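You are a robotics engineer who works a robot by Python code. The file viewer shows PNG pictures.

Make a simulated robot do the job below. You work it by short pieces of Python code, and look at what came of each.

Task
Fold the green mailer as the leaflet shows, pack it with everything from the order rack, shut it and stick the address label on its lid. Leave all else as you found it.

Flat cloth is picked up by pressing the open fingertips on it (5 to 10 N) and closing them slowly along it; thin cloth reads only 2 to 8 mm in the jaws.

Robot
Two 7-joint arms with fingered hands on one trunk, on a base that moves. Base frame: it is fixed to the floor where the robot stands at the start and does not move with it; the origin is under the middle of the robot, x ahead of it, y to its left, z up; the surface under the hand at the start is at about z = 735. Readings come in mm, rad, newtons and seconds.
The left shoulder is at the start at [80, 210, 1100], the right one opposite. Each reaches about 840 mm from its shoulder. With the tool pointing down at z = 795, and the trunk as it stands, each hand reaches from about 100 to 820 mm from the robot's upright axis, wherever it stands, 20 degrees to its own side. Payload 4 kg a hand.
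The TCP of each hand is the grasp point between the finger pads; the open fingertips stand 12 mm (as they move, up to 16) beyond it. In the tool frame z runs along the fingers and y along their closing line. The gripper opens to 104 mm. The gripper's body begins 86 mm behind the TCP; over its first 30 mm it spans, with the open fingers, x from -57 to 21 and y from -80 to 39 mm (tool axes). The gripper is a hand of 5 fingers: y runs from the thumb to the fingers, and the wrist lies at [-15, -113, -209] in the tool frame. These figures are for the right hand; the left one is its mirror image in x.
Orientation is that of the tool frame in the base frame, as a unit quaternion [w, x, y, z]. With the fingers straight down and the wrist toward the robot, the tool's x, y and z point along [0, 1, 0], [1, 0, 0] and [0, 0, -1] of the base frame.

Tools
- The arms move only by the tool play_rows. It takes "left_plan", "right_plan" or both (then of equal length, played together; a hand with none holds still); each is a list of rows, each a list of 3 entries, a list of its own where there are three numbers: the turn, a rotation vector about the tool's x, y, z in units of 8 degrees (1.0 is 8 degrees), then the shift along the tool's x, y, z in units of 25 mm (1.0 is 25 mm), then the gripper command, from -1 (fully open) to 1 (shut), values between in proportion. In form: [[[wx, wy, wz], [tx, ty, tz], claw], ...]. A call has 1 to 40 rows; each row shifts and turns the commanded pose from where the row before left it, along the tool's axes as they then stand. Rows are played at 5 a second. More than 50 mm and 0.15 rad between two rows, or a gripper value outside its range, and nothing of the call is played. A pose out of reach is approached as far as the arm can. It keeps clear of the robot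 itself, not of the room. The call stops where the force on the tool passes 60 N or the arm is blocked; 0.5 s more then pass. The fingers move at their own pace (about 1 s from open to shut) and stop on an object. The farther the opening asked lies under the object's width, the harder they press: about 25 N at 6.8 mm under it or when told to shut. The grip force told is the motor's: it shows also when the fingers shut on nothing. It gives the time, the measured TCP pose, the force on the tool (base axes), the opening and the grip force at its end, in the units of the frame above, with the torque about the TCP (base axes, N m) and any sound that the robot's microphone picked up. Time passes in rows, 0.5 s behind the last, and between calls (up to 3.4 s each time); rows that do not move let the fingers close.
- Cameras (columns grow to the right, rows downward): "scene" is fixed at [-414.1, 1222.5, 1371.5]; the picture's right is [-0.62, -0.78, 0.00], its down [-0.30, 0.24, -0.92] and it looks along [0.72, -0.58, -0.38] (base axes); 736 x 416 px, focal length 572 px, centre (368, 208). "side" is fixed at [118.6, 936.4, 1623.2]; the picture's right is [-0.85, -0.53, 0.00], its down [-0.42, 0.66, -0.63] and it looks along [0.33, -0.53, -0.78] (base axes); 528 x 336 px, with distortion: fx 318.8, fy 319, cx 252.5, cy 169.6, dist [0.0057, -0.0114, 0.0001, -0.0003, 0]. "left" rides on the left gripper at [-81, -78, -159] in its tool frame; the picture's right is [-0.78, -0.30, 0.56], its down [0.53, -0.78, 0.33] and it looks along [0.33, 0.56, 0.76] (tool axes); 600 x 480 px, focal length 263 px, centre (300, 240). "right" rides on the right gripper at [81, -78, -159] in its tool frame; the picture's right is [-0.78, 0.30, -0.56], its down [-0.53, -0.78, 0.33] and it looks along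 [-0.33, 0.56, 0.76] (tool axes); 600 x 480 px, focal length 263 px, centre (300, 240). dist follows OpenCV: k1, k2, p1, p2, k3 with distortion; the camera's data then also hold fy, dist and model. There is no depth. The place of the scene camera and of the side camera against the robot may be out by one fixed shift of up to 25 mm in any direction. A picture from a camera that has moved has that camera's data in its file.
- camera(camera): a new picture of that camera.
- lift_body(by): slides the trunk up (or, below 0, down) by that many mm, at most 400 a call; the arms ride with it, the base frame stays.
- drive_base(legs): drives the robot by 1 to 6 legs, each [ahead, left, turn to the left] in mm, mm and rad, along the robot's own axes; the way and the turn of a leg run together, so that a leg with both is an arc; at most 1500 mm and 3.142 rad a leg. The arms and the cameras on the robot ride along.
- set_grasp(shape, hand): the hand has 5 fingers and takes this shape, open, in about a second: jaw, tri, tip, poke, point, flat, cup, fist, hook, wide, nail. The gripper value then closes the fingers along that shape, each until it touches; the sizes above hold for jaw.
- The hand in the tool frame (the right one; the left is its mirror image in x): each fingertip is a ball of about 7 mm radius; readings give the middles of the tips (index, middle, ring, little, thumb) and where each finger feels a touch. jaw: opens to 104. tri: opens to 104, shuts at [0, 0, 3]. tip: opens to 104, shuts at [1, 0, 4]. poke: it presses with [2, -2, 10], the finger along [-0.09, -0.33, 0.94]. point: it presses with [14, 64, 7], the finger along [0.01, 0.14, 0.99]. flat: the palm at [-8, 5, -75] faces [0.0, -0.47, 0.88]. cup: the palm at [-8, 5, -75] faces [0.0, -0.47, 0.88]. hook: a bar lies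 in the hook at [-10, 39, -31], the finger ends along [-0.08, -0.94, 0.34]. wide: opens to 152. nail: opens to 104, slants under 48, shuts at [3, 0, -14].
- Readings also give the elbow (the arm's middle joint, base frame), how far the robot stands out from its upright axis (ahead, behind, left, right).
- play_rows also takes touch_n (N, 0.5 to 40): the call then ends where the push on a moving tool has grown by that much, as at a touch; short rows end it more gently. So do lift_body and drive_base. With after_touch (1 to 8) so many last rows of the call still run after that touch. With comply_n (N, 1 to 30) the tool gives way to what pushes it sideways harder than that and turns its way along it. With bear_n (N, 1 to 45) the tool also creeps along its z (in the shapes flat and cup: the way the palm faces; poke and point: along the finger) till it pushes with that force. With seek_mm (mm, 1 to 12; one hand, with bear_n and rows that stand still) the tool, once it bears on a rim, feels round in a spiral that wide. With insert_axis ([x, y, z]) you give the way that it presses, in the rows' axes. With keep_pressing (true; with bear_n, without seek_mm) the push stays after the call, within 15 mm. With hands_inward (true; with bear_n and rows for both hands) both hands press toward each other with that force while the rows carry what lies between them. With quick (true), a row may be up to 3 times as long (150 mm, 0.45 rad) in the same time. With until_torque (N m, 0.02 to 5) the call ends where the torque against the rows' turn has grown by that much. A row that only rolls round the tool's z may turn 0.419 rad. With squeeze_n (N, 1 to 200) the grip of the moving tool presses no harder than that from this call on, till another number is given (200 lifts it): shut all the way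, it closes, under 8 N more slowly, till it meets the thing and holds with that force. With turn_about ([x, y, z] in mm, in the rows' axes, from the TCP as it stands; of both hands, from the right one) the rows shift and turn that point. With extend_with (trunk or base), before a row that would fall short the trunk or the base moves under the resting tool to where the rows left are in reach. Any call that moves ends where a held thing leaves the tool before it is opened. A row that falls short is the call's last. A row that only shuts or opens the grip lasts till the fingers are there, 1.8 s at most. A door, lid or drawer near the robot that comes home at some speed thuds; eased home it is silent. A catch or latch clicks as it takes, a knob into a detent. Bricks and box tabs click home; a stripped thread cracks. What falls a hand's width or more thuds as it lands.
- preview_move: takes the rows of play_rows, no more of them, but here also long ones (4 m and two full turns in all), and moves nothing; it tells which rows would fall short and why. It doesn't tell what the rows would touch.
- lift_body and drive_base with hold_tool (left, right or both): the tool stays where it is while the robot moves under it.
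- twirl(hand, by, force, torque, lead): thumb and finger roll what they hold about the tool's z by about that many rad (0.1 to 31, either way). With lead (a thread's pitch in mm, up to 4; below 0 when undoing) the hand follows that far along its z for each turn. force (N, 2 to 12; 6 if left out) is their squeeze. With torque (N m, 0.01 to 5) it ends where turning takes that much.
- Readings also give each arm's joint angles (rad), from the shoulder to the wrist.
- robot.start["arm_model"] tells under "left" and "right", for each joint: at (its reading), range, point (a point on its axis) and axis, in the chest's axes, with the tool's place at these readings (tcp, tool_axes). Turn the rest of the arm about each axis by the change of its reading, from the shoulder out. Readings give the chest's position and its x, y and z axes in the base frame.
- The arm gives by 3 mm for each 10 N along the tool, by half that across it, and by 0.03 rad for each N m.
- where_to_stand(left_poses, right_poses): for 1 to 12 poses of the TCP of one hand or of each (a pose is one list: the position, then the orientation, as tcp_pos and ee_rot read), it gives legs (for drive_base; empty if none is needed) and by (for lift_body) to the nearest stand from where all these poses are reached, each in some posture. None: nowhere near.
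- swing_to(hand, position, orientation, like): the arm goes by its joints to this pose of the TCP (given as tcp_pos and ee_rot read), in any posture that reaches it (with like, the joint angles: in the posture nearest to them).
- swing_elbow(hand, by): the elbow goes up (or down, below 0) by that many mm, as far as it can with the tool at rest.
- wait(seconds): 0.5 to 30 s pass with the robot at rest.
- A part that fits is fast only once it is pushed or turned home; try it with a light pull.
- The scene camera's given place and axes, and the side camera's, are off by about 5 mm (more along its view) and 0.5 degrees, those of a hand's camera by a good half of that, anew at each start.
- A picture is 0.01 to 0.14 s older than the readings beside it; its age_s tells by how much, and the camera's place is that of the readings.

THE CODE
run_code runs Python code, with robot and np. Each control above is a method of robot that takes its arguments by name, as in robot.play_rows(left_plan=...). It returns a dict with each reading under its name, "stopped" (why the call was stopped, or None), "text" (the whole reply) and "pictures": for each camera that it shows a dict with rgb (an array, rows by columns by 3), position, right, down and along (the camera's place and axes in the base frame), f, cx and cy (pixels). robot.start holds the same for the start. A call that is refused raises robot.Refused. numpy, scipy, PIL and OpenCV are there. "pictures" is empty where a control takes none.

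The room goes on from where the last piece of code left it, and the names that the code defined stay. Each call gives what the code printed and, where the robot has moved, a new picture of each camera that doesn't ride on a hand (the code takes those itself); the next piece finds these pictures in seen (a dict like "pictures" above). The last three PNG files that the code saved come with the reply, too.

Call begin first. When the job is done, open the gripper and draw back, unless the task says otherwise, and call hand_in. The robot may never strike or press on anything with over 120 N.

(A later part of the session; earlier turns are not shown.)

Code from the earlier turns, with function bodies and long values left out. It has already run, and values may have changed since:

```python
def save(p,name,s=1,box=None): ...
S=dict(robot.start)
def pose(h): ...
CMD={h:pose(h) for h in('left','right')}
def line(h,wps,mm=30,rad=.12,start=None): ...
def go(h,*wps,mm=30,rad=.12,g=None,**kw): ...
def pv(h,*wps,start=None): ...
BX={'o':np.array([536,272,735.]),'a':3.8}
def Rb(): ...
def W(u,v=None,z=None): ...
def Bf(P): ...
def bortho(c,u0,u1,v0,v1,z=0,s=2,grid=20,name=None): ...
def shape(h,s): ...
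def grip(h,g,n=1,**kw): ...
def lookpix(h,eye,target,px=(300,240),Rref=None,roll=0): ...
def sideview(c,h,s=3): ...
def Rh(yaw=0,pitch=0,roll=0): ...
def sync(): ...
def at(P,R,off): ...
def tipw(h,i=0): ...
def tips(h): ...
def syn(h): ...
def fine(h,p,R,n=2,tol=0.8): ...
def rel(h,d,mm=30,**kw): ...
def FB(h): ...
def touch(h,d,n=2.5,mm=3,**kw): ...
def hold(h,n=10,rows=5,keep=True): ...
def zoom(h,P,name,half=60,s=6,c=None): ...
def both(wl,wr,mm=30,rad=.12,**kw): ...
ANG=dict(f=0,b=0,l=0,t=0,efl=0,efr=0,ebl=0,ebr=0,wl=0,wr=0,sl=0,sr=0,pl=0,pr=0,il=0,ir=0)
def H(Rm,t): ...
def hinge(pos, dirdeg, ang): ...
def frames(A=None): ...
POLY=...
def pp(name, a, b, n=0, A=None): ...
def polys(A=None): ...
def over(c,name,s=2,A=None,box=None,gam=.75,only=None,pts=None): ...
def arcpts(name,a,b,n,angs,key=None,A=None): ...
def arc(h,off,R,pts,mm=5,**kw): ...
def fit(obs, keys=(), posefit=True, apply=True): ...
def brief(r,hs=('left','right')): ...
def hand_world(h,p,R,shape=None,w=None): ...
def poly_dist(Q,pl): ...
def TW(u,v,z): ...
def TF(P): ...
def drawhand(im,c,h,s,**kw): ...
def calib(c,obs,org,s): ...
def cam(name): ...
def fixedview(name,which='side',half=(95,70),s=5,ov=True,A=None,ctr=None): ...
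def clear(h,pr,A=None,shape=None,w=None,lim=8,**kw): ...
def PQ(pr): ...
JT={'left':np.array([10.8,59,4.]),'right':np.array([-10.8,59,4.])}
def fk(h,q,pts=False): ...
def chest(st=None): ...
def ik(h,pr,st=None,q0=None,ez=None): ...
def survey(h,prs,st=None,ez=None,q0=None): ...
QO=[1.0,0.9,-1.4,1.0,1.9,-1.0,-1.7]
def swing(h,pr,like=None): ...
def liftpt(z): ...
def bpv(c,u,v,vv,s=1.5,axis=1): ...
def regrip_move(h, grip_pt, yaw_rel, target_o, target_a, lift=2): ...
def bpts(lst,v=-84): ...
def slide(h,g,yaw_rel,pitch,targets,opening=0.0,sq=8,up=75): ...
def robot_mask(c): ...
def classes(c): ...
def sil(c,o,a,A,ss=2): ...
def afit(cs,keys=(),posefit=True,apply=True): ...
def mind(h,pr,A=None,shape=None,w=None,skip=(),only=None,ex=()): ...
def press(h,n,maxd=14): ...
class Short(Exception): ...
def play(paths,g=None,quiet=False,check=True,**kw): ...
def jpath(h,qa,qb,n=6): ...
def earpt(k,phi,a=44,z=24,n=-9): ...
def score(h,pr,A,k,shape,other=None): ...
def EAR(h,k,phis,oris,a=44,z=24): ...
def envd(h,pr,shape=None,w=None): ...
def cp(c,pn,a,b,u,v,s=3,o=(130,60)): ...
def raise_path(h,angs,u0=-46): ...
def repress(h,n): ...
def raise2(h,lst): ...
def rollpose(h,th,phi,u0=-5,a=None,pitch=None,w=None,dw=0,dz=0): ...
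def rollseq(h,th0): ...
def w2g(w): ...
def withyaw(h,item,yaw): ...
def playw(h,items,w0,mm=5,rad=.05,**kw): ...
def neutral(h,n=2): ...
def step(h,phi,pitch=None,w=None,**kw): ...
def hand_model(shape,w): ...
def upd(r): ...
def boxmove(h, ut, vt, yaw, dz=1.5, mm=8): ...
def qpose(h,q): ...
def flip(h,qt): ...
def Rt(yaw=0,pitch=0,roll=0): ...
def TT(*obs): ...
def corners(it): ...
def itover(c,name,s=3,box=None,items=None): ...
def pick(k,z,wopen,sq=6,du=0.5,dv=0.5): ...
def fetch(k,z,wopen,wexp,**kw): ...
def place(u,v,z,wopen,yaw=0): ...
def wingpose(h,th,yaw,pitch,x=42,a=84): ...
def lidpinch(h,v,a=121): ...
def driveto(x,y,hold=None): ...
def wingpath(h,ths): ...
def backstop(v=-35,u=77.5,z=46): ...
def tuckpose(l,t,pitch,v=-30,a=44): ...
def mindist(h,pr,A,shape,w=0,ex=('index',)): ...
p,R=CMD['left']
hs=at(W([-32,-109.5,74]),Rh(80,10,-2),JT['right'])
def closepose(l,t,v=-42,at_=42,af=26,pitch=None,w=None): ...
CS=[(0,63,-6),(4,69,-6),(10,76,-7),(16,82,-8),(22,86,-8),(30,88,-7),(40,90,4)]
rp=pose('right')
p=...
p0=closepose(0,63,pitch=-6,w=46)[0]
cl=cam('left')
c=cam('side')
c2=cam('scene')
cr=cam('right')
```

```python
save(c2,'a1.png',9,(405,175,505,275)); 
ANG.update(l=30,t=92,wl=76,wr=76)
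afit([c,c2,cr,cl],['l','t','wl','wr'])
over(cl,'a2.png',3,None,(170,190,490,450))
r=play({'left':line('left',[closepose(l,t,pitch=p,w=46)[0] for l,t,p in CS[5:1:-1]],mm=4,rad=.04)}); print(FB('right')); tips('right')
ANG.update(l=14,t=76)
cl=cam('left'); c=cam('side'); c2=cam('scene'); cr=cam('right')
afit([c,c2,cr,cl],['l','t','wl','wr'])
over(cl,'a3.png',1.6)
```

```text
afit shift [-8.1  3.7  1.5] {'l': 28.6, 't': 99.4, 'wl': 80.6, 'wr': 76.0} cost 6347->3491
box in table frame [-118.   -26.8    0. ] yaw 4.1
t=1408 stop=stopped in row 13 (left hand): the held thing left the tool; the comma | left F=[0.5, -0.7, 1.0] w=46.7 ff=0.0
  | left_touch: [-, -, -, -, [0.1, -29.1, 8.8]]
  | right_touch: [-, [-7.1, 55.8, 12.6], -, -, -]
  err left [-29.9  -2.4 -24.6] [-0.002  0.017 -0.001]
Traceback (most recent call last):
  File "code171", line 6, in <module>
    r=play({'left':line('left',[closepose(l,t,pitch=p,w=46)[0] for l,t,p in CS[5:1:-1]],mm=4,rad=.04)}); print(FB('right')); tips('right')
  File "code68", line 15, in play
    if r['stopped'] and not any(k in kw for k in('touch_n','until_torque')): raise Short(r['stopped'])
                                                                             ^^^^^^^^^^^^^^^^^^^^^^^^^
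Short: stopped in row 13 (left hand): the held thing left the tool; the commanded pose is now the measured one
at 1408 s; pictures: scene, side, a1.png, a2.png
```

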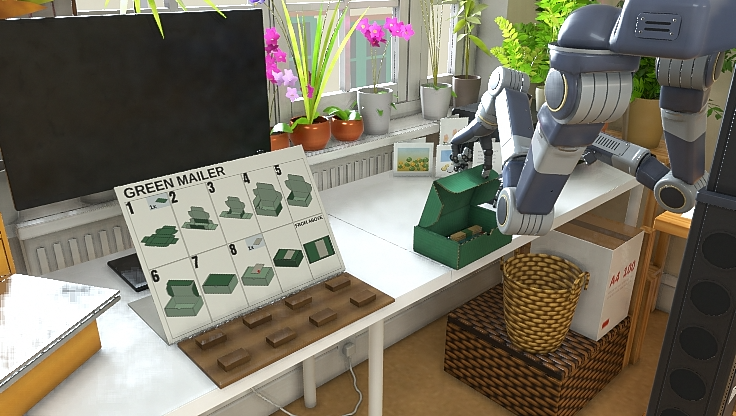

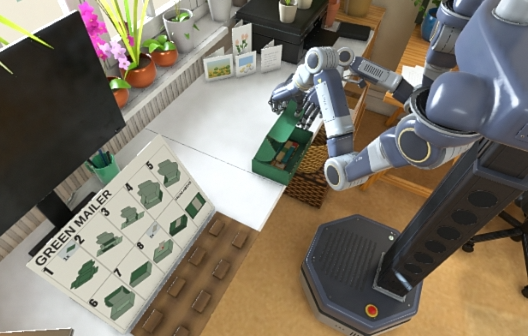

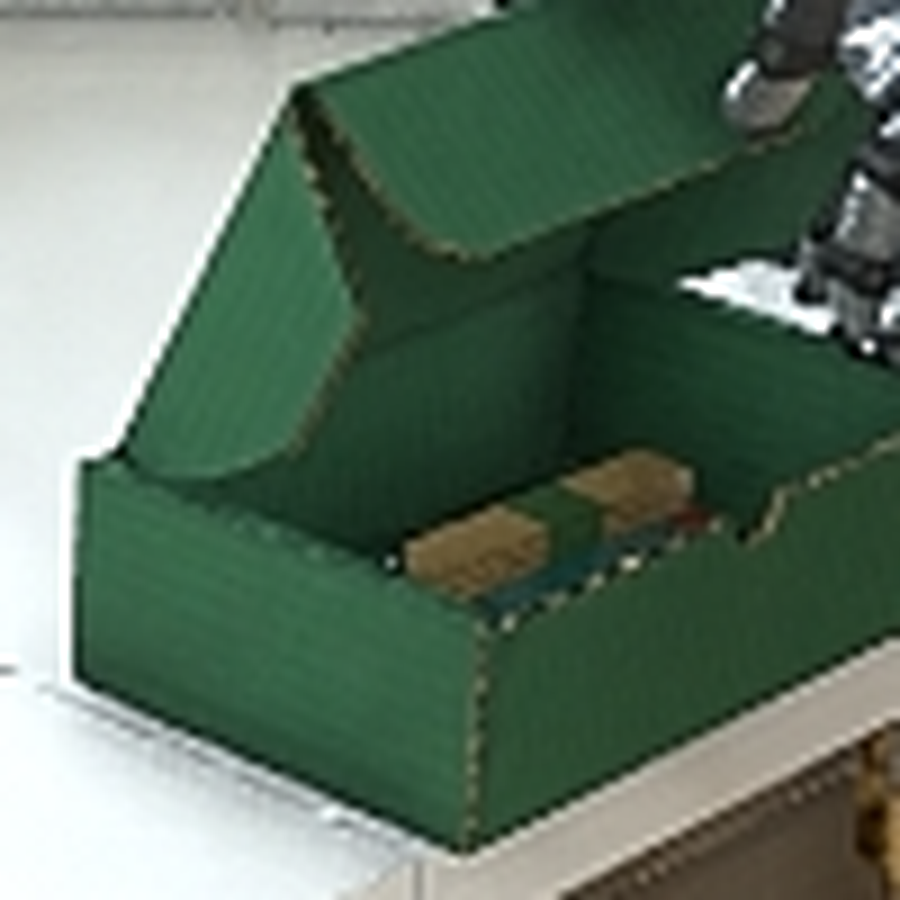

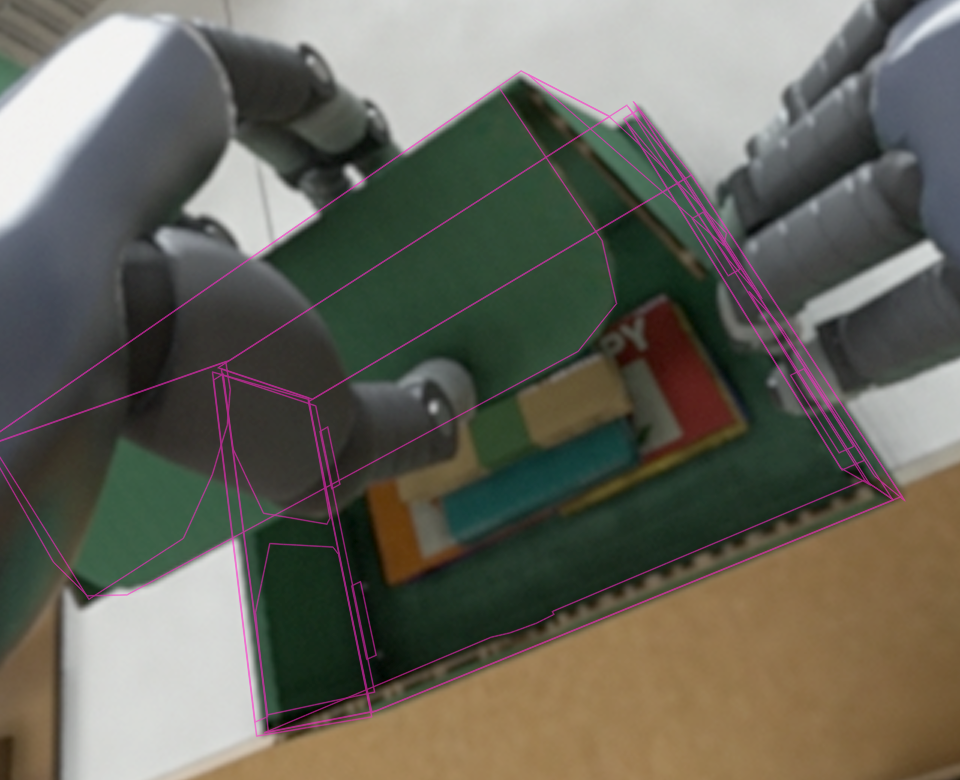

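```python
sync(); print(FB('right')); tips('right')
go('left',(CMD['left'][0]+[0,0,25],None),mm=5,quiet=True)
go('left',(W([-20,60,270]),Rh(-10,0)),mm=20,quiet=True); upd(robot.wait(seconds=.5))
ANG.update(l=8,t=64,wl=80,wr=80)
cl=cam('left'); c=cam('side'); c2=cam('scene'); cr=cam('right')
afit([c,c2,cr,cl],['l','t']); afit([c,c2,cr,cl],['l','t','wl','wr'])
over(cl,'a1.png',3,None,(220,160,540,460)); over(cr,'a2.png',1.6); over(c2,'a3.png',6,None,(395,140,535,280)); tips('right'); print(FB('right'))
```

```text
[0.3 1.7 5.1]
right tips B: [[-46.9, -108.6, 78.4], [-28.7, -114.4, 74.0], [-12.8, -113.9, 81.8], [-0.1, -123.9, 99.7], [-61.9, -221.9, 51.4]] elbow [76.2, -99.6, 912.5] q [1.489, 0.318, -1.379, 1.681, 1.176, -1.532, -1.386]
afit shift [ 4.5 -0.4  0.8] {'l': 19.6, 't': 65.8} cost 12906->5110
box in table frame [-113.5  -27.1    0. ] yaw 4.8
afit shift [-0.7 -0.7  0.2] {'l': 19.6, 't': 66.2, 'wl': 75.6, 'wr': 84.0} cost 5102->4964
box in table frame [-114.1  -27.8    0. ] yaw 5.0
right tips B: [[-52.0, -107.4, 74.9], [-33.5, -109.5, 73.9], [-18.0, -113.3, 78.2], [-5.4, -123.2, 96.2], [-69.4, -220.7, 49.8]] elbow [77.3, -97.0, 915.6] q [1.484, 0.323, -1.381, 1.679, 1.164, -1.529, -1.379]
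[-0.  -0.2  0.8]
at 1414 s; pictures: scene, side, a1.png, a2.png, a3.png
```

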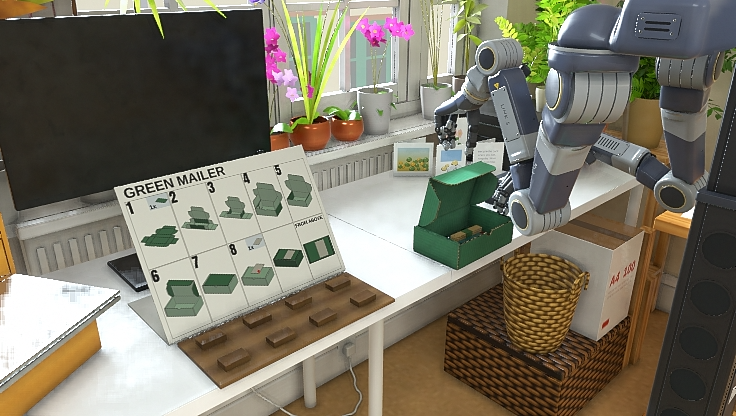

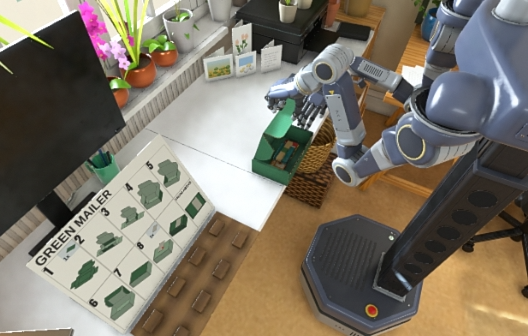

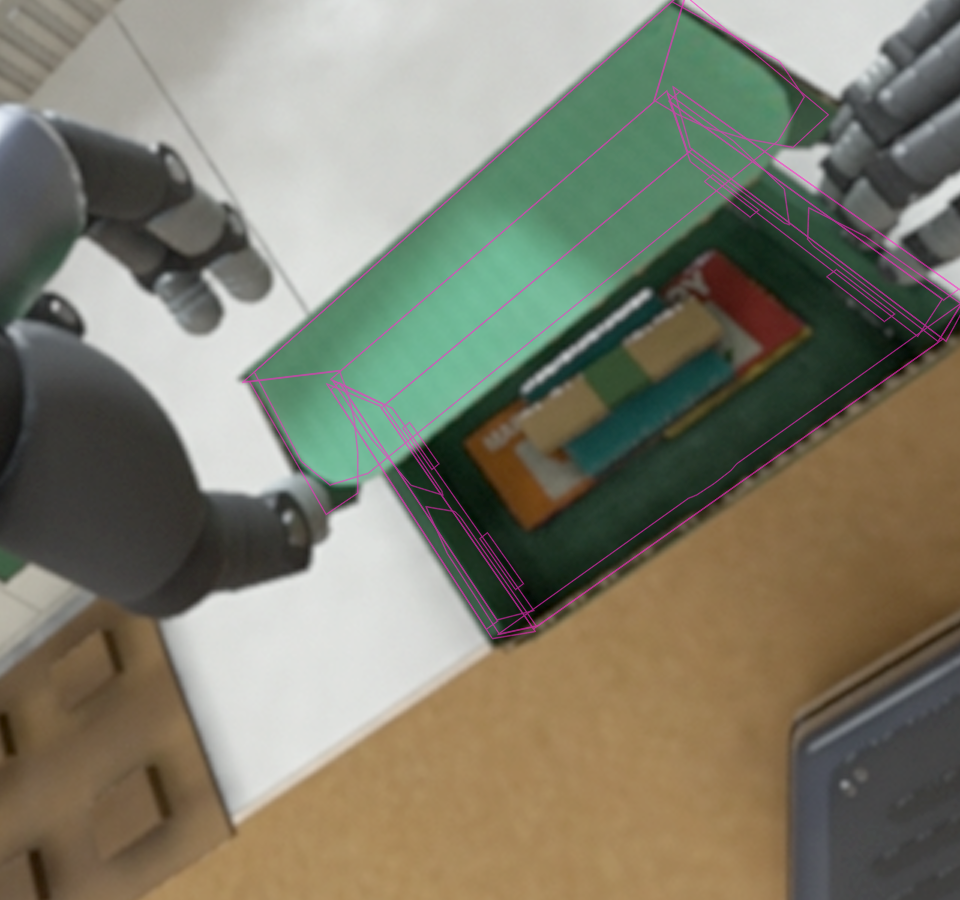

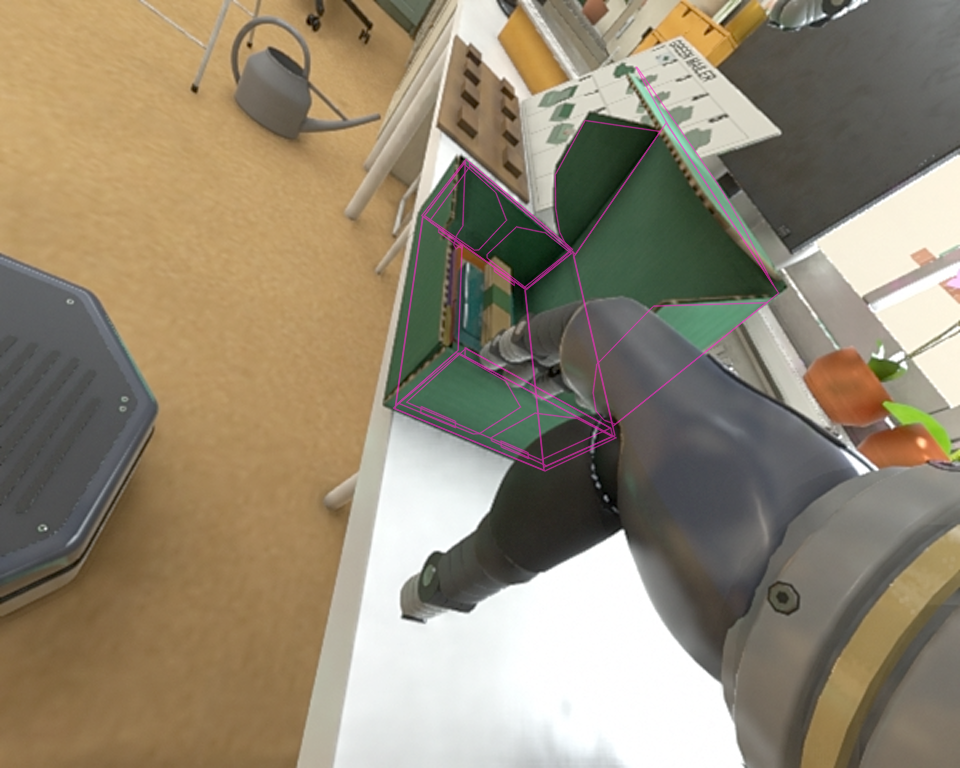

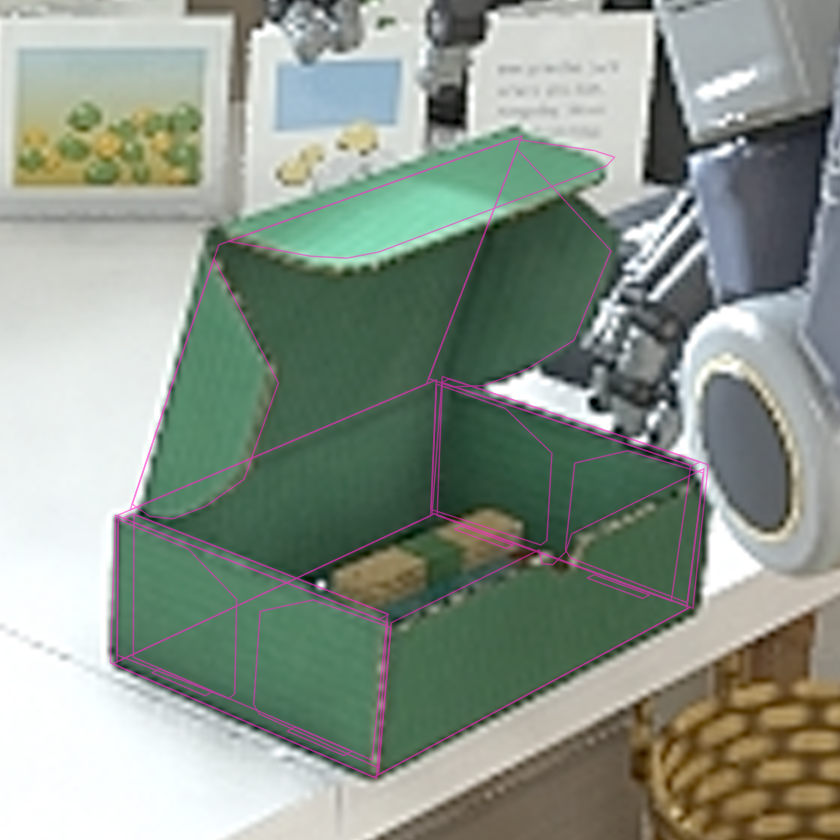

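```python
ANG.update(wl=77,wr=78,t=66)
syn('right'); rel('right',[0,-8,14],mm=4,quiet=True); rel('right',[-10,-70,40],mm=15,quiet=True)
shape('right','tri'); grip('right',w2g(62),3)
grip('left',1.0,3,squeeze_n=10)
Rp=Rh(0,50); off=[1,7,4]
q0=at(W([-92,0,35]),Rp,off); q1=at(W([-51,0,35]),Rp,off)
print(clear('left',q0,None,'tri',0,lim=25))
go('left',(W([-130,60,230]),Rh(-5,25)),(q0[0]+Rb()@[-30,0,30],Rp),q0,mm=25,quiet=True); fine('left',*q0,n=1); tips('left')
r=go('left',q1,mm=3); tips('left')
go('left',(q0[0]+Rb()@[-15,0,10],Rp),(W([-130,150,170]),Rh(-45,45)),mm=25,quiet=True)
grip('left',w2g(62),3,squeeze_n=200)
BX['o']=W([23,0,0])
cl=cam('left'); c=cam('side'); c2=cam('scene'); cr=cam('right')
afit([c,c2,cr,cl],['l','t']); afit([c,c2,cr,cl],['l','t','wl','wr'])
over(cl,'a1.png',1.6); over(cr,'a2.png',1.6)
```

```text
f/middle:15
left tips B: [[-96.6, -10.7, 32.5], [-97.6, 7.4, 33.3], [-154.4, 22.3, 72.5], [-159.2, 35.3, 74.8], [-102.1, -1.8, 30.1]] elbow [14.5, 492.9, 911.3] q [-1.255, -0.23, -0.115, 1.408, -1.625, -1.382, 1.957]
t=1432 stop= | left F=[0.0, 0.2, 0.0] w=0.0 ff=10.8
  | left_touch: [-, [7.3, 21.7, -0.4], -, -, -]
  err left [0.2 0.1 0.1] [ 0.002 -0.003 -0.009]
left tips B: [[-53.7, -9.5, 31.4], [-54.8, 8.0, 31.9], [-111.1, 24.2, 71.4], [-115.8, 37.2, 73.7], [-59.1, -0.6, 29.0]] elbow [10.0, 486.5, 909.3] q [-1.208, -0.206, -0.003, 1.395, -1.662, -1.22, 1.955]
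Traceback (most recent call last):
  File "code173", line 11, in <module>
    go('left',(q0[0]+Rb()@[-15,0,10],Rp),(W([-130,150,170]),Rh(-45,45)),mm=25,quiet=True)
    ~~^^^^^^^^^^^^^^^^^^^^^^^^^^^^^^^^^^^^^^^^^^^^^^^^^^^^^^^^^^^^^^^^^^^^^^^^^^^^^^^^^^^
  File "code5", line 37, in go
    return play({h:line(h,wps,mm,rad)},g=None if g is None else {h:g},**kw)
  File "code68", line 12, in play
    if 'every row is in reach' not in t: raise Short(t.split('\n')[0])
                                         ^^^^^^^^^^^^^^^^^^^^^^^^^^^^^
Short: left hand would fall short: row 10, 11 (row 10: joint 2, 7 at its end (1 is at the shoulder); short by 7.0 mm and 0.035 rad; another posture of the arm reaches the last pose; with extend_with the robot looks for a place from which the rows are in reach)
at 1432 s; pictures: scene, side
```

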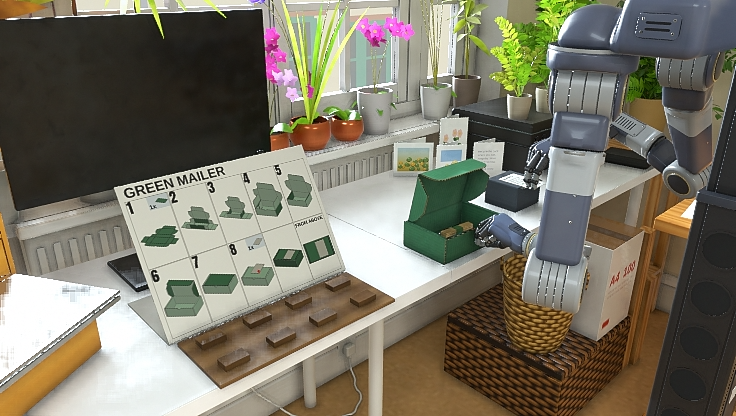

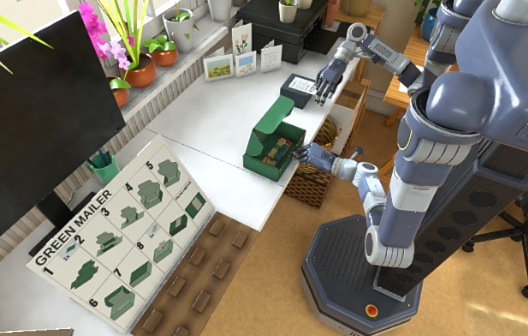

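```python
go('left',q0,(q0[0]+Rb()@[-25,0,30],Rp),(W([-115,50,210]),Rh(-5,20)),mm=25,quiet=True); tips('left')
BX['o']=W([27,0,0])
pv('left',(W([-110,160,220]),Rh(-30,15)),(W([-40,210,190]),Rh(-70,35)))
go('left',(W([-110,160,220]),Rh(-30,15)),(W([-40,210,190]),Rh(-70,35)),mm=25,quiet=True); tips('left')
grip('left',w2g(62),3,squeeze_n=200)
cl=cam('left'); c=cam('side'); c2=cam('scene'); cr=cam('right')
afit([c,c2,cr,cl],['l','t']); afit([c,c2,cr,cl],['l','t','wl','wr'])
over(cl,'a1.png',1.6); over(cr,'a2.png',1.6)
```

```text
left tips B: [[-112.2, 41.0, 209.8], [-111.9, 58.7, 211.8], [-138.8, 76.9, 273.4], [-140.6, 90.1, 277.7], [-117.3, 50.4, 210.6]] elbow [-0.0, 482.9, 909.7] q [-1.077, -0.22, 0.023, 2.431, -0.761, -1.515, 0.728]
7 left hand would fall short: row 1, 2, 3, 4, 5, 6, 7 (row 1: the arm would meet the robot's body; short by 7.0 mm and 0.035 rad; another posture of the arm reaches the last pose; with extend_with the robot looks for a place from which the rows are in reach)
Traceback (most recent call last):
  File "code174", line 5, in <module>
    go('left',(W([-110,160,220]),Rh(-30,15)),(W([-40,210,190]),Rh(-70,35)),mm=25,quiet=True); tips('left')
    ~~^^^^^^^^^^^^^^^^^^^^^^^^^^^^^^^^^^^^^^^^^^^^^^^^^^^^^^^^^^^^^^^^^^^^^^^^^^^^^^^^^^^^^^
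  File "code5", line 37, in go
    return play({h:line(h,wps,mm,rad)},g=None if g is None else {h:g},**kw)
  File "code68", line 12, in play
    if 'every row is in reach' not in t: raise Short(t.split('\n')[0])
                                         ^^^^^^^^^^^^^^^^^^^^^^^^^^^^^
Short: left hand would fall short: row 2, 3, 4, 5, 6, 7, 8, 9, 10, 11, 12 (row 2: the arm would meet the robot's body; short by 15.0 mm and 0.052 rad; another posture of the arm reaches the last pose; with extend_with the robot looks for a place from which the rows are in reach)
at 1434 s; pictures: scene, side
```

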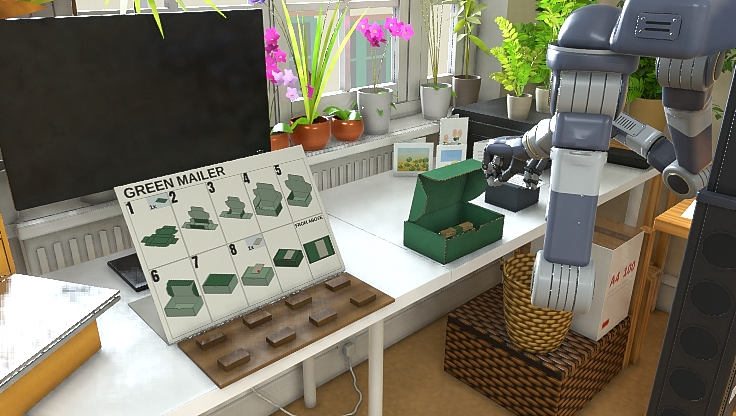

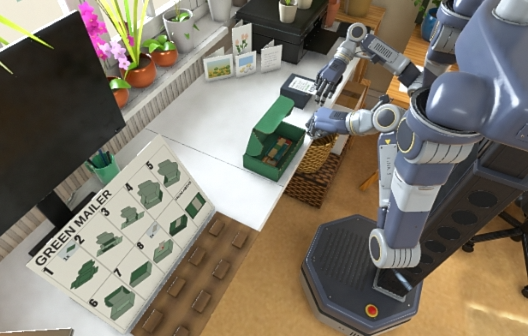

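```python
w1=(W([-90,60,270]),Rh(-8,8)); w2=(W([-10,90,275]),Rh(-15,5)); w3=(W([0,200,230]),Rh(-60,25))
pv('left',w1,w2,w3)
go('left',w1,w2,mm=25,quiet=True); tips('left')
go('left',w3,mm=25,quiet=True); tips('left')
grip('left',w2g(62),3,squeeze_n=200)
cl=cam('left'); c=cam('side'); c2=cam('scene'); cr=cam('right')
afit([c,c2,cr,cl],['l','t']); afit([c,c2,cr,cl],['l','t','wl','wr'])
over(cl,'a1.png',1.6); over(cr,'a2.png',1.6)
```

```text
9 every row is in reach
left tips B: [[-7.4, 81.2, 272.2], [-3.5, 98.4, 274.5], [-10.7, 116.7, 341.2], [-9.1, 129.7, 346.2], [-10.5, 91.2, 274.4]] elbow [176.8, 327.5, 942.2] q [-0.602, 0.607, 0.408, 2.093, -0.18, -1.906, -0.209]
left tips B: [[-2.9, 191.5, 225.4], [11.7, 201.5, 227.2], [8.5, 238.6, 286.1], [18.0, 248.0, 290.1], [1.8, 201.0, 225.6]] elbow [186.4, 416.8, 935.4] q [0.017, 0.529, 0.634, 1.716, 0.894, -2.018, -1.152]
afit shift [ 3.  -3.  -1.7] {'l': 16.3, 't': 76.8} cost 6376->4113
box in table frame [-84.1 -30.2   0. ] yaw 3.4
afit shift [ 0.   0.  -0.8] {'l': 16.3, 't': 77.6, 'wl': 76.2, 'wr': 76.9} cost 4064->4028
box in table frame [-84.1 -30.2   0. ] yaw 2.6
at 1440 s; pictures: scene, side, a1.png, a2.png
```

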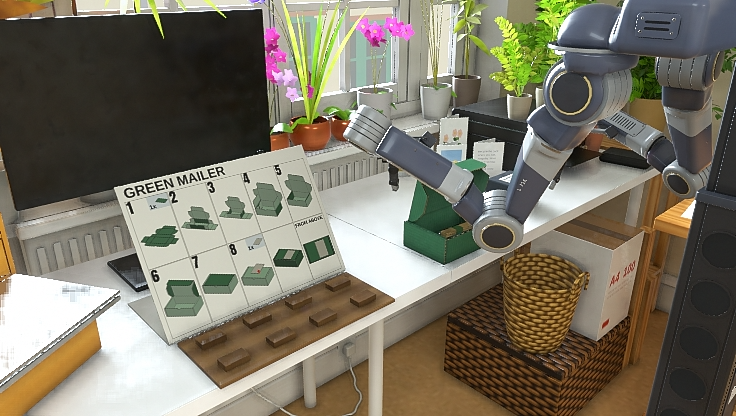

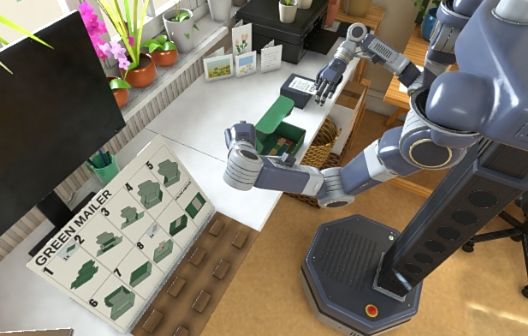

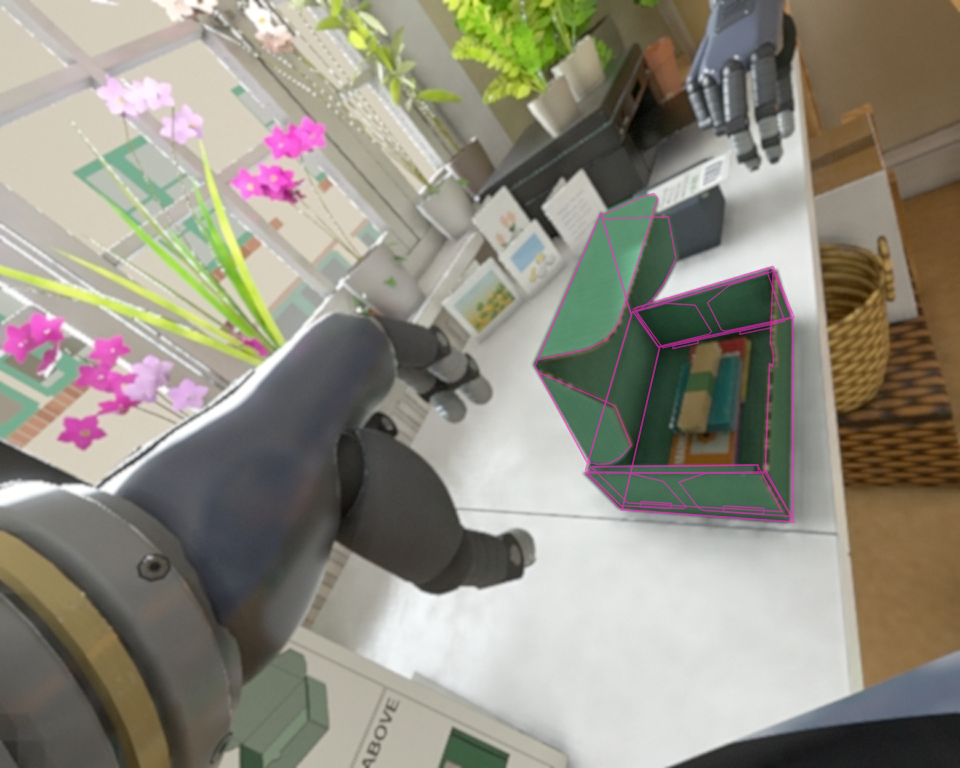

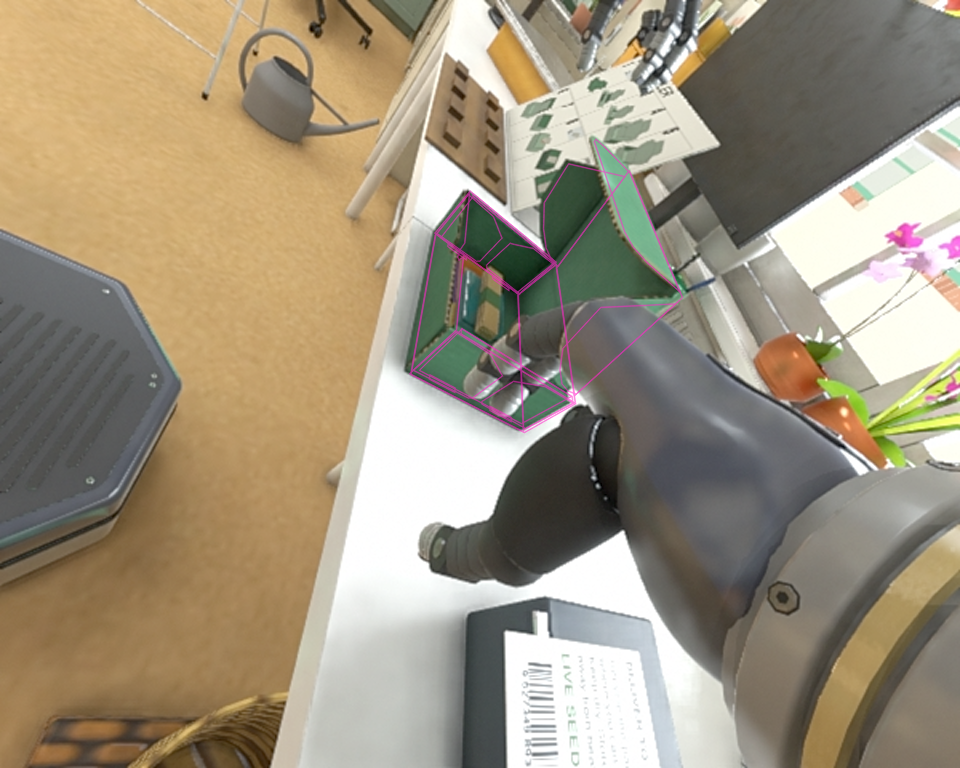

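```python
def guidepose(h,l,th=94,w=66,pitch=49,dv=0,dz=0):
    s=1 if h=='left' else -1; n='l' if h=='left' else 'r'
    A={'l':l,'t':ANG['t']+2,'wl':th,'wr':th}; Fr=frames(A)
    cu=pp('l',129.5,0,0,A)[0]; u=cu-np.interp(l,[16,30,45,55],[17,11,8,3])
    R=Rh(-s*90,pitch); dz_=(w+14)*np.sin(np.radians(pitch)); dv_=(w+14)*np.cos(np.radians(pitch))
    for zf in np.arange(230,100,-.25):
        Pf=np.array([[u-7.5,s*50,zf],[u+9.3,s*50,zf]])
        d=min(poly_dist((Pf-Fr[k][:3,3])@Fr[k][:3,:3],POLY[k]).min() for k in('l','t'))
        if d<7.5: break
    Tz=zf-dz_; Fw=frames({**A,'w'+n:90})['w'+n]; loc=(np.array([u,s*98,Tz])-Fw[:3,3])@Fw[:3,:3]
    Tv=98+7.5-loc[0]*np.tan(np.radians(th-90))
    return at(W([u,s*(Tv+dv),Tz+dz]),R,[0,-w/2-7,3]),A,loc
for l in (16,24,32,40,46,52):
    pl,A,loc=guidepose('left',l); pr,_,_=guidepose('right',l)
    print(l,np.round(Bf(pl[0])),'thumb on wing',loc[:2].round(),clear('left',pl,A,'tri',66,lim=12,other=(*pr,'tri',66)),'|',clear('right',pr,A,'tri',66,lim=12))
pl0=guidepose('left',16,dv=22,dz=12)[0]; pr0=guidepose('right',16,dv=22,dz=12)[0]
print(clear('left',pl0,None,'tri',66,lim=20))
pv('left',pl0,*[guidepose('left',l)[0] for l in (16,32,52)])
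ru=(W([-20,-200,190]),Rh(85,40)); pv('right',ru,pr0,*[guidepose('right',l)[0] for l in (16,32,52)])
survey('left',[pl0,guidepose('left',52)[0]],q0=QO); survey('right',[pr0,guidepose('right',52)[0]],q0=QO)
```

```text
16 [ 21.  79. 170.] thumb on wing [ 29. -82.] t/middle:-2 wl/thumb:-0 l/middle:-0 | t/middle:-2 wr/thumb:-0 l/middle:-0
24 [  7.  79. 165.] thumb on wing [ 33. -85.] t/middle:-2 l/middle:-2 wl/thumb:-0 | t/middle:-2 l/middle:-2 wr/thumb:-0
32 [ -6.  79. 157.] thumb on wing [ 36. -89.] t/middle:-2 l/middle:-2 wl/thumb:-0 | t/middle:-2 l/middle:-2 wr/thumb:-0
40 [-20.  79. 147.] thumb on wing [ 40. -93.] t/middle:-2 l/middle:-2 wl/thumb:-0 | t/middle:-2 l/middle:-2 wr/thumb:-0
46 [-28.  79. 138.] thumb on wing [ 42. -96.] t/middle:-1 l/middle:-1 wl/thumb:-0 | t/middle:-1 l/middle:-1 wr/thumb:-0
52 [-35.  78. 127.] thumb on wing [ 45. -98.] l/middle:-1 t/middle:-1 wl/thumb:-0 | l/middle:-1 t/middle:-1 wr/thumb:-0
t/middle:10 l/middle:10 wl/thumb:13
7 every row is in reach
8 every row is in reach
   left err 0 q [ 0.79  0.87 -1.22  0.96  2.33 -1.49 -1.72] elbow [ 178.  594. 1003.] sw 514
   left err 0 q [ 0.94  0.69 -1.34  1.1   2.22 -1.44 -1.79] elbow [128. 581. 967.] sw 491
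   right err 0 q [ 0.88  0.82 -1.26  1.09  2.3  -1.39 -1.68] elbow [ 217. -175.  991.] sw 492
   right err 0 q [ 1.04  0.64 -1.4   1.2   2.18 -1.35 -1.76] elbow [ 166. -163.  957.] sw 472
at 1440 s; pictures: scene, side
```

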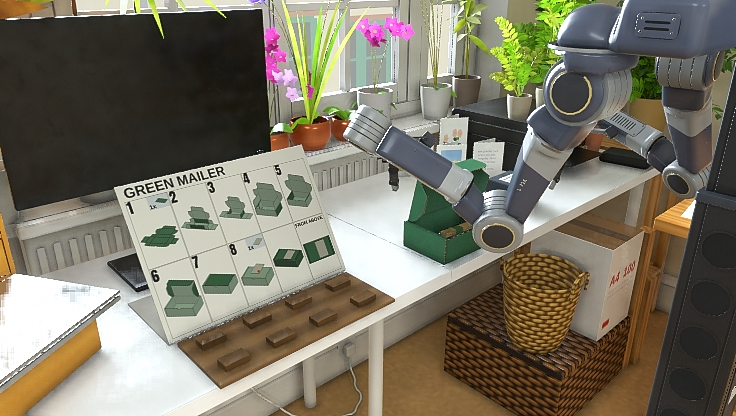

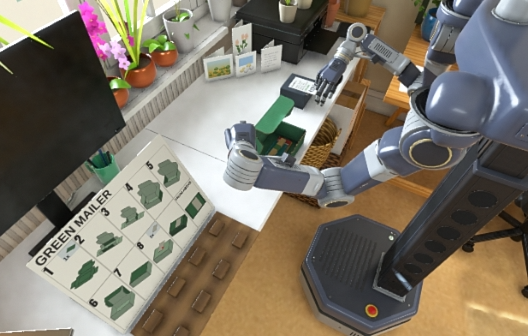

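```python
grip('right',w2g(66),2,squeeze_n=200); grip('left',w2g(66),2,squeeze_n=200)
pl00=guidepose('left',16,dv=70,dz=25)[0]; pr00=guidepose('right',16,dv=70,dz=25)[0]
go('left',pl00,pl0,mm=20,quiet=True); go('right',ru,pr00,pr0,mm=20,quiet=True)
fine('left',*pl0); fine('right',*pr0)
cl=cam('left'); c=cam('side'); c2=cam('scene'); cr=cam('right')
afit([c,c2,cr,cl],['l'])
r=both([guidepose('left',16,dz=6)[0]],[guidepose('right',16,dz=6)[0]],mm=2); tips('left'); tips('right')
ANG.update(wl=94,wr=94)
cl=cam('left'); c=cam('side'); c2=cam('scene'); cr=cam('right')
over(cl,'a1.png',1.6); over(cr,'a2.png',1.6); over(c,'a3.png',7,None,(225,85,335,195))
```

```text
afit shift [-4.1 -1.2 -2.4] {'l': 16.3} cost 8395->5616
box in table frame [-88.3 -31.2   0. ] yaw 0.2
t=1452 stop= | left F=[0.0, 1.2, 1.1] w=69.1 ff=0.1 | right F=[0.2, -1.3, -0.2] w=66.3 ff=0.1
  | left_touch: [-, -, -, -, [-0.6, -37.0, 8.8]]
  | right_touch: [-, -, -, -, [-0.2, -36.8, 8.0]]
  err left [ 2.3 -0.   1. ] [ 0.001 -0.001  0.004]
  err right [ 1.3  0.1 -1.4] [-0.001  0.003  0.   ]
left tips B: [[13.9, 50.3, 205.2], [32.0, 50.8, 205.1], [47.5, 125.2, 208.1], [59.0, 131.3, 211.7], [23.6, 103.7, 142.8]] elbow [197.3, 458.7, 942.1] q [0.222, 0.623, -0.003, 0.956, 1.501, -1.859, -1.588]
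right tips B: [[13.4, -50.6, 202.8], [29.7, -49.8, 202.1], [47.3, -126.3, 205.0], [59.6, -130.3, 208.6], [21.3, -103.7, 142.1]] elbow [190.2, -123.6, 945.5] q [0.805, 0.607, -0.953, 1.187, 1.983, -1.44, -1.562]
at 1453 s; pictures: scene, side, a1.png, a2.png, a3.png
```

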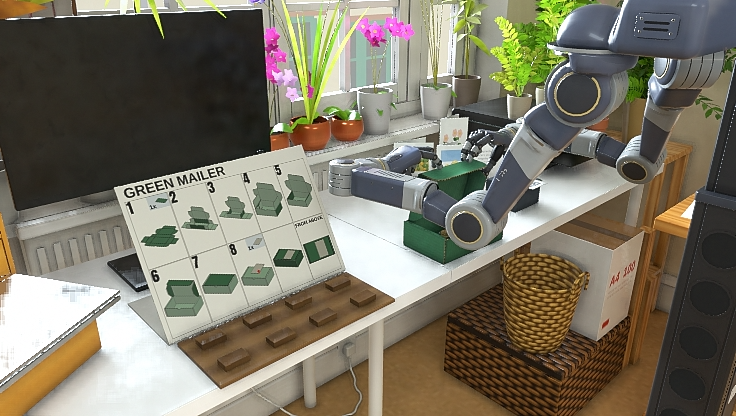

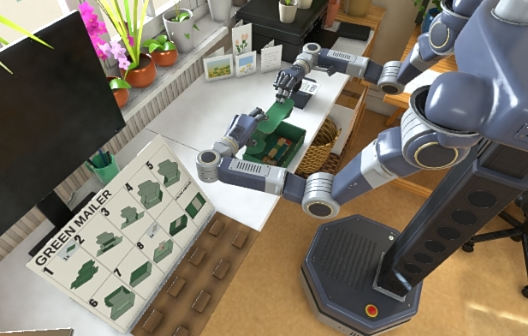

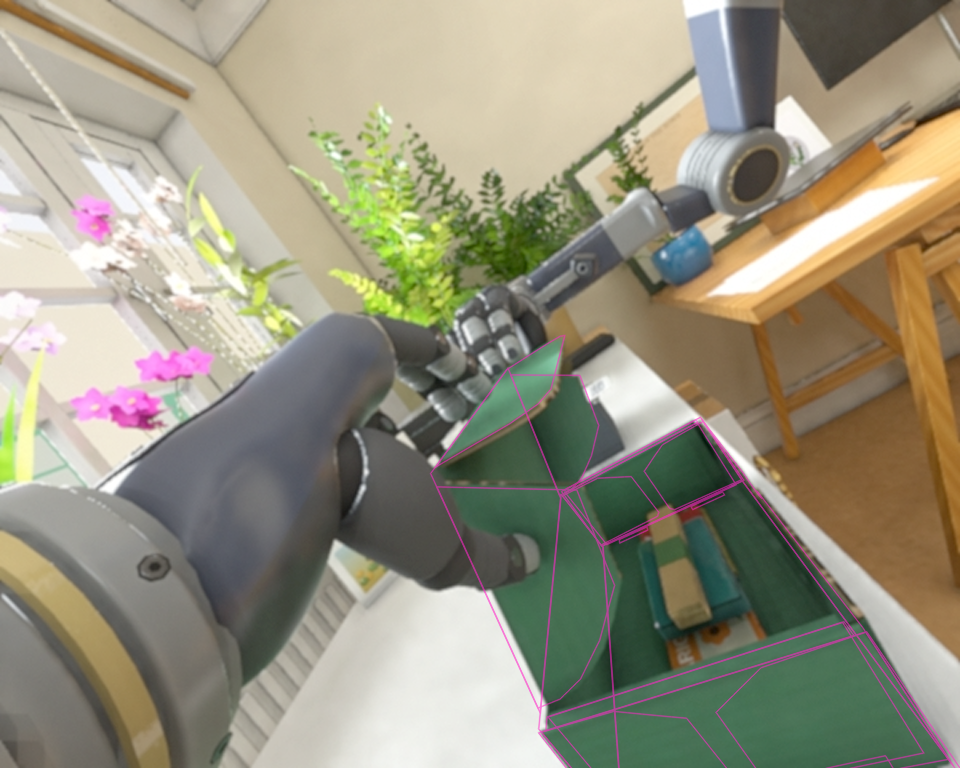

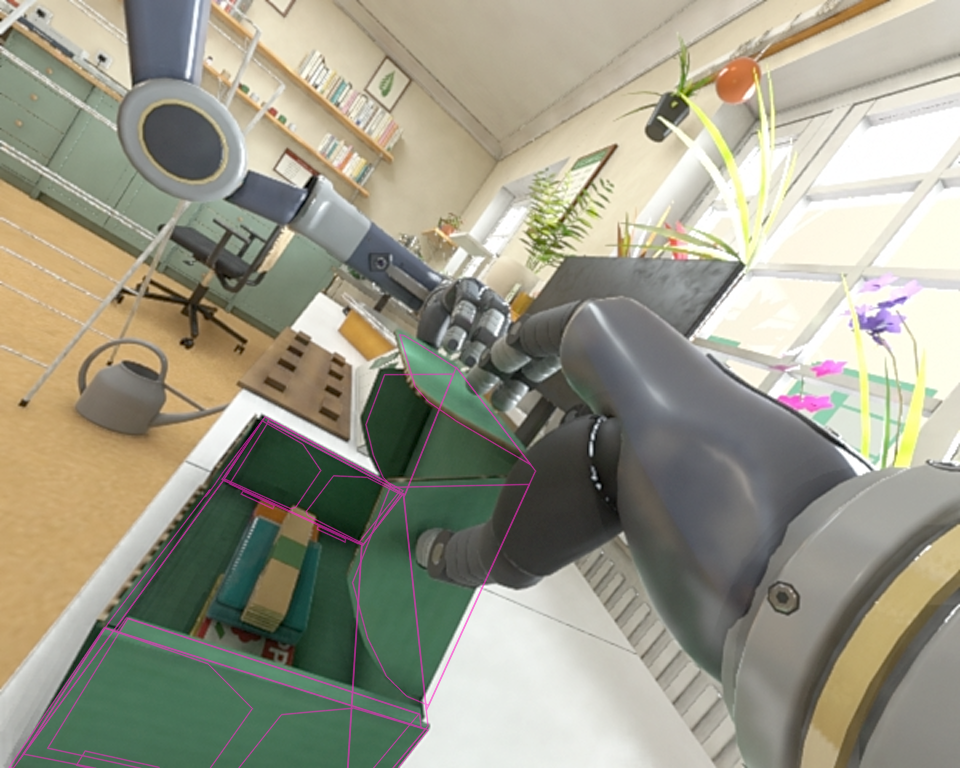

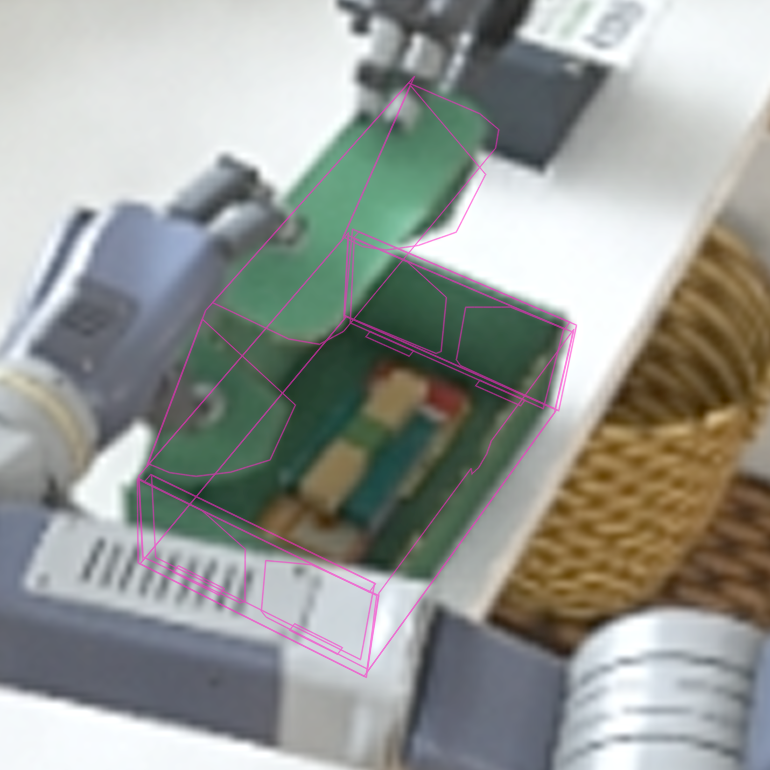

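```python
def guided(ls,th=95):
    wl=[guidepose('left',l,th)[0] for l in ls]; wr=[guidepose('right',l,th)[0] for l in ls]
    return play({'left':line('left',wl,mm=2.5),'right':line('right',wr,mm=2.5)},touch_n=5)
r=guided([16,20,24,28,32,36]); tips('left'); tips('right')
ANG.update(l=36,wl=95,wr=95)
cl=cam('left'); c=cam('side'); c2=cam('scene'); cr=cam('right')
over(cl,'a1.png',1.6); over(cr,'a2.png',1.6)
```

```text
t=1456 stop=stopped in row 15 (right hand): the force on the tool changed by as mu | left F=[0.0, 1.3, 2.5] w=65.5 ff=0.1 | right F=[-1.1, -1.4, 3.8] w=67.8 ff=0.0
  | left_touch: [-, [10.4, 37.0, 9.5], -, -, [-1.2, -36.6, 8.4]]
  | right_touch: [-, [-12.3, 40.2, 12.6], -, -, [0.7, -37.4, 9.4]]
  err left [14.8  1.5  9.6] [-0.001 -0.004  0.008]
  err right [13.  -0.7 10.3] [ 0.009 -0.004  0.002]
left tips B: [[-7.5, 50.6, 190.0], [10.3, 49.4, 190.9], [25.9, 125.6, 192.9], [37.3, 131.8, 196.5], [0.5, 104.5, 128.5]] elbow [177.3, 455.0, 933.3] q [0.232, 0.545, 0.0, 1.016, 1.497, -1.873, -1.607]
right tips B: [[-9.0, -50.5, 190.9], [8.4, -49.6, 191.1], [24.9, -126.2, 192.6], [37.2, -130.2, 196.2], [-0.7, -103.0, 129.8]] elbow [166.1, -118.5, 935.4] q [0.862, 0.529, -0.963, 1.23, 1.941, -1.47, -1.587]
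at 1456 s; pictures: scene, side, a1.png, a2.png
```

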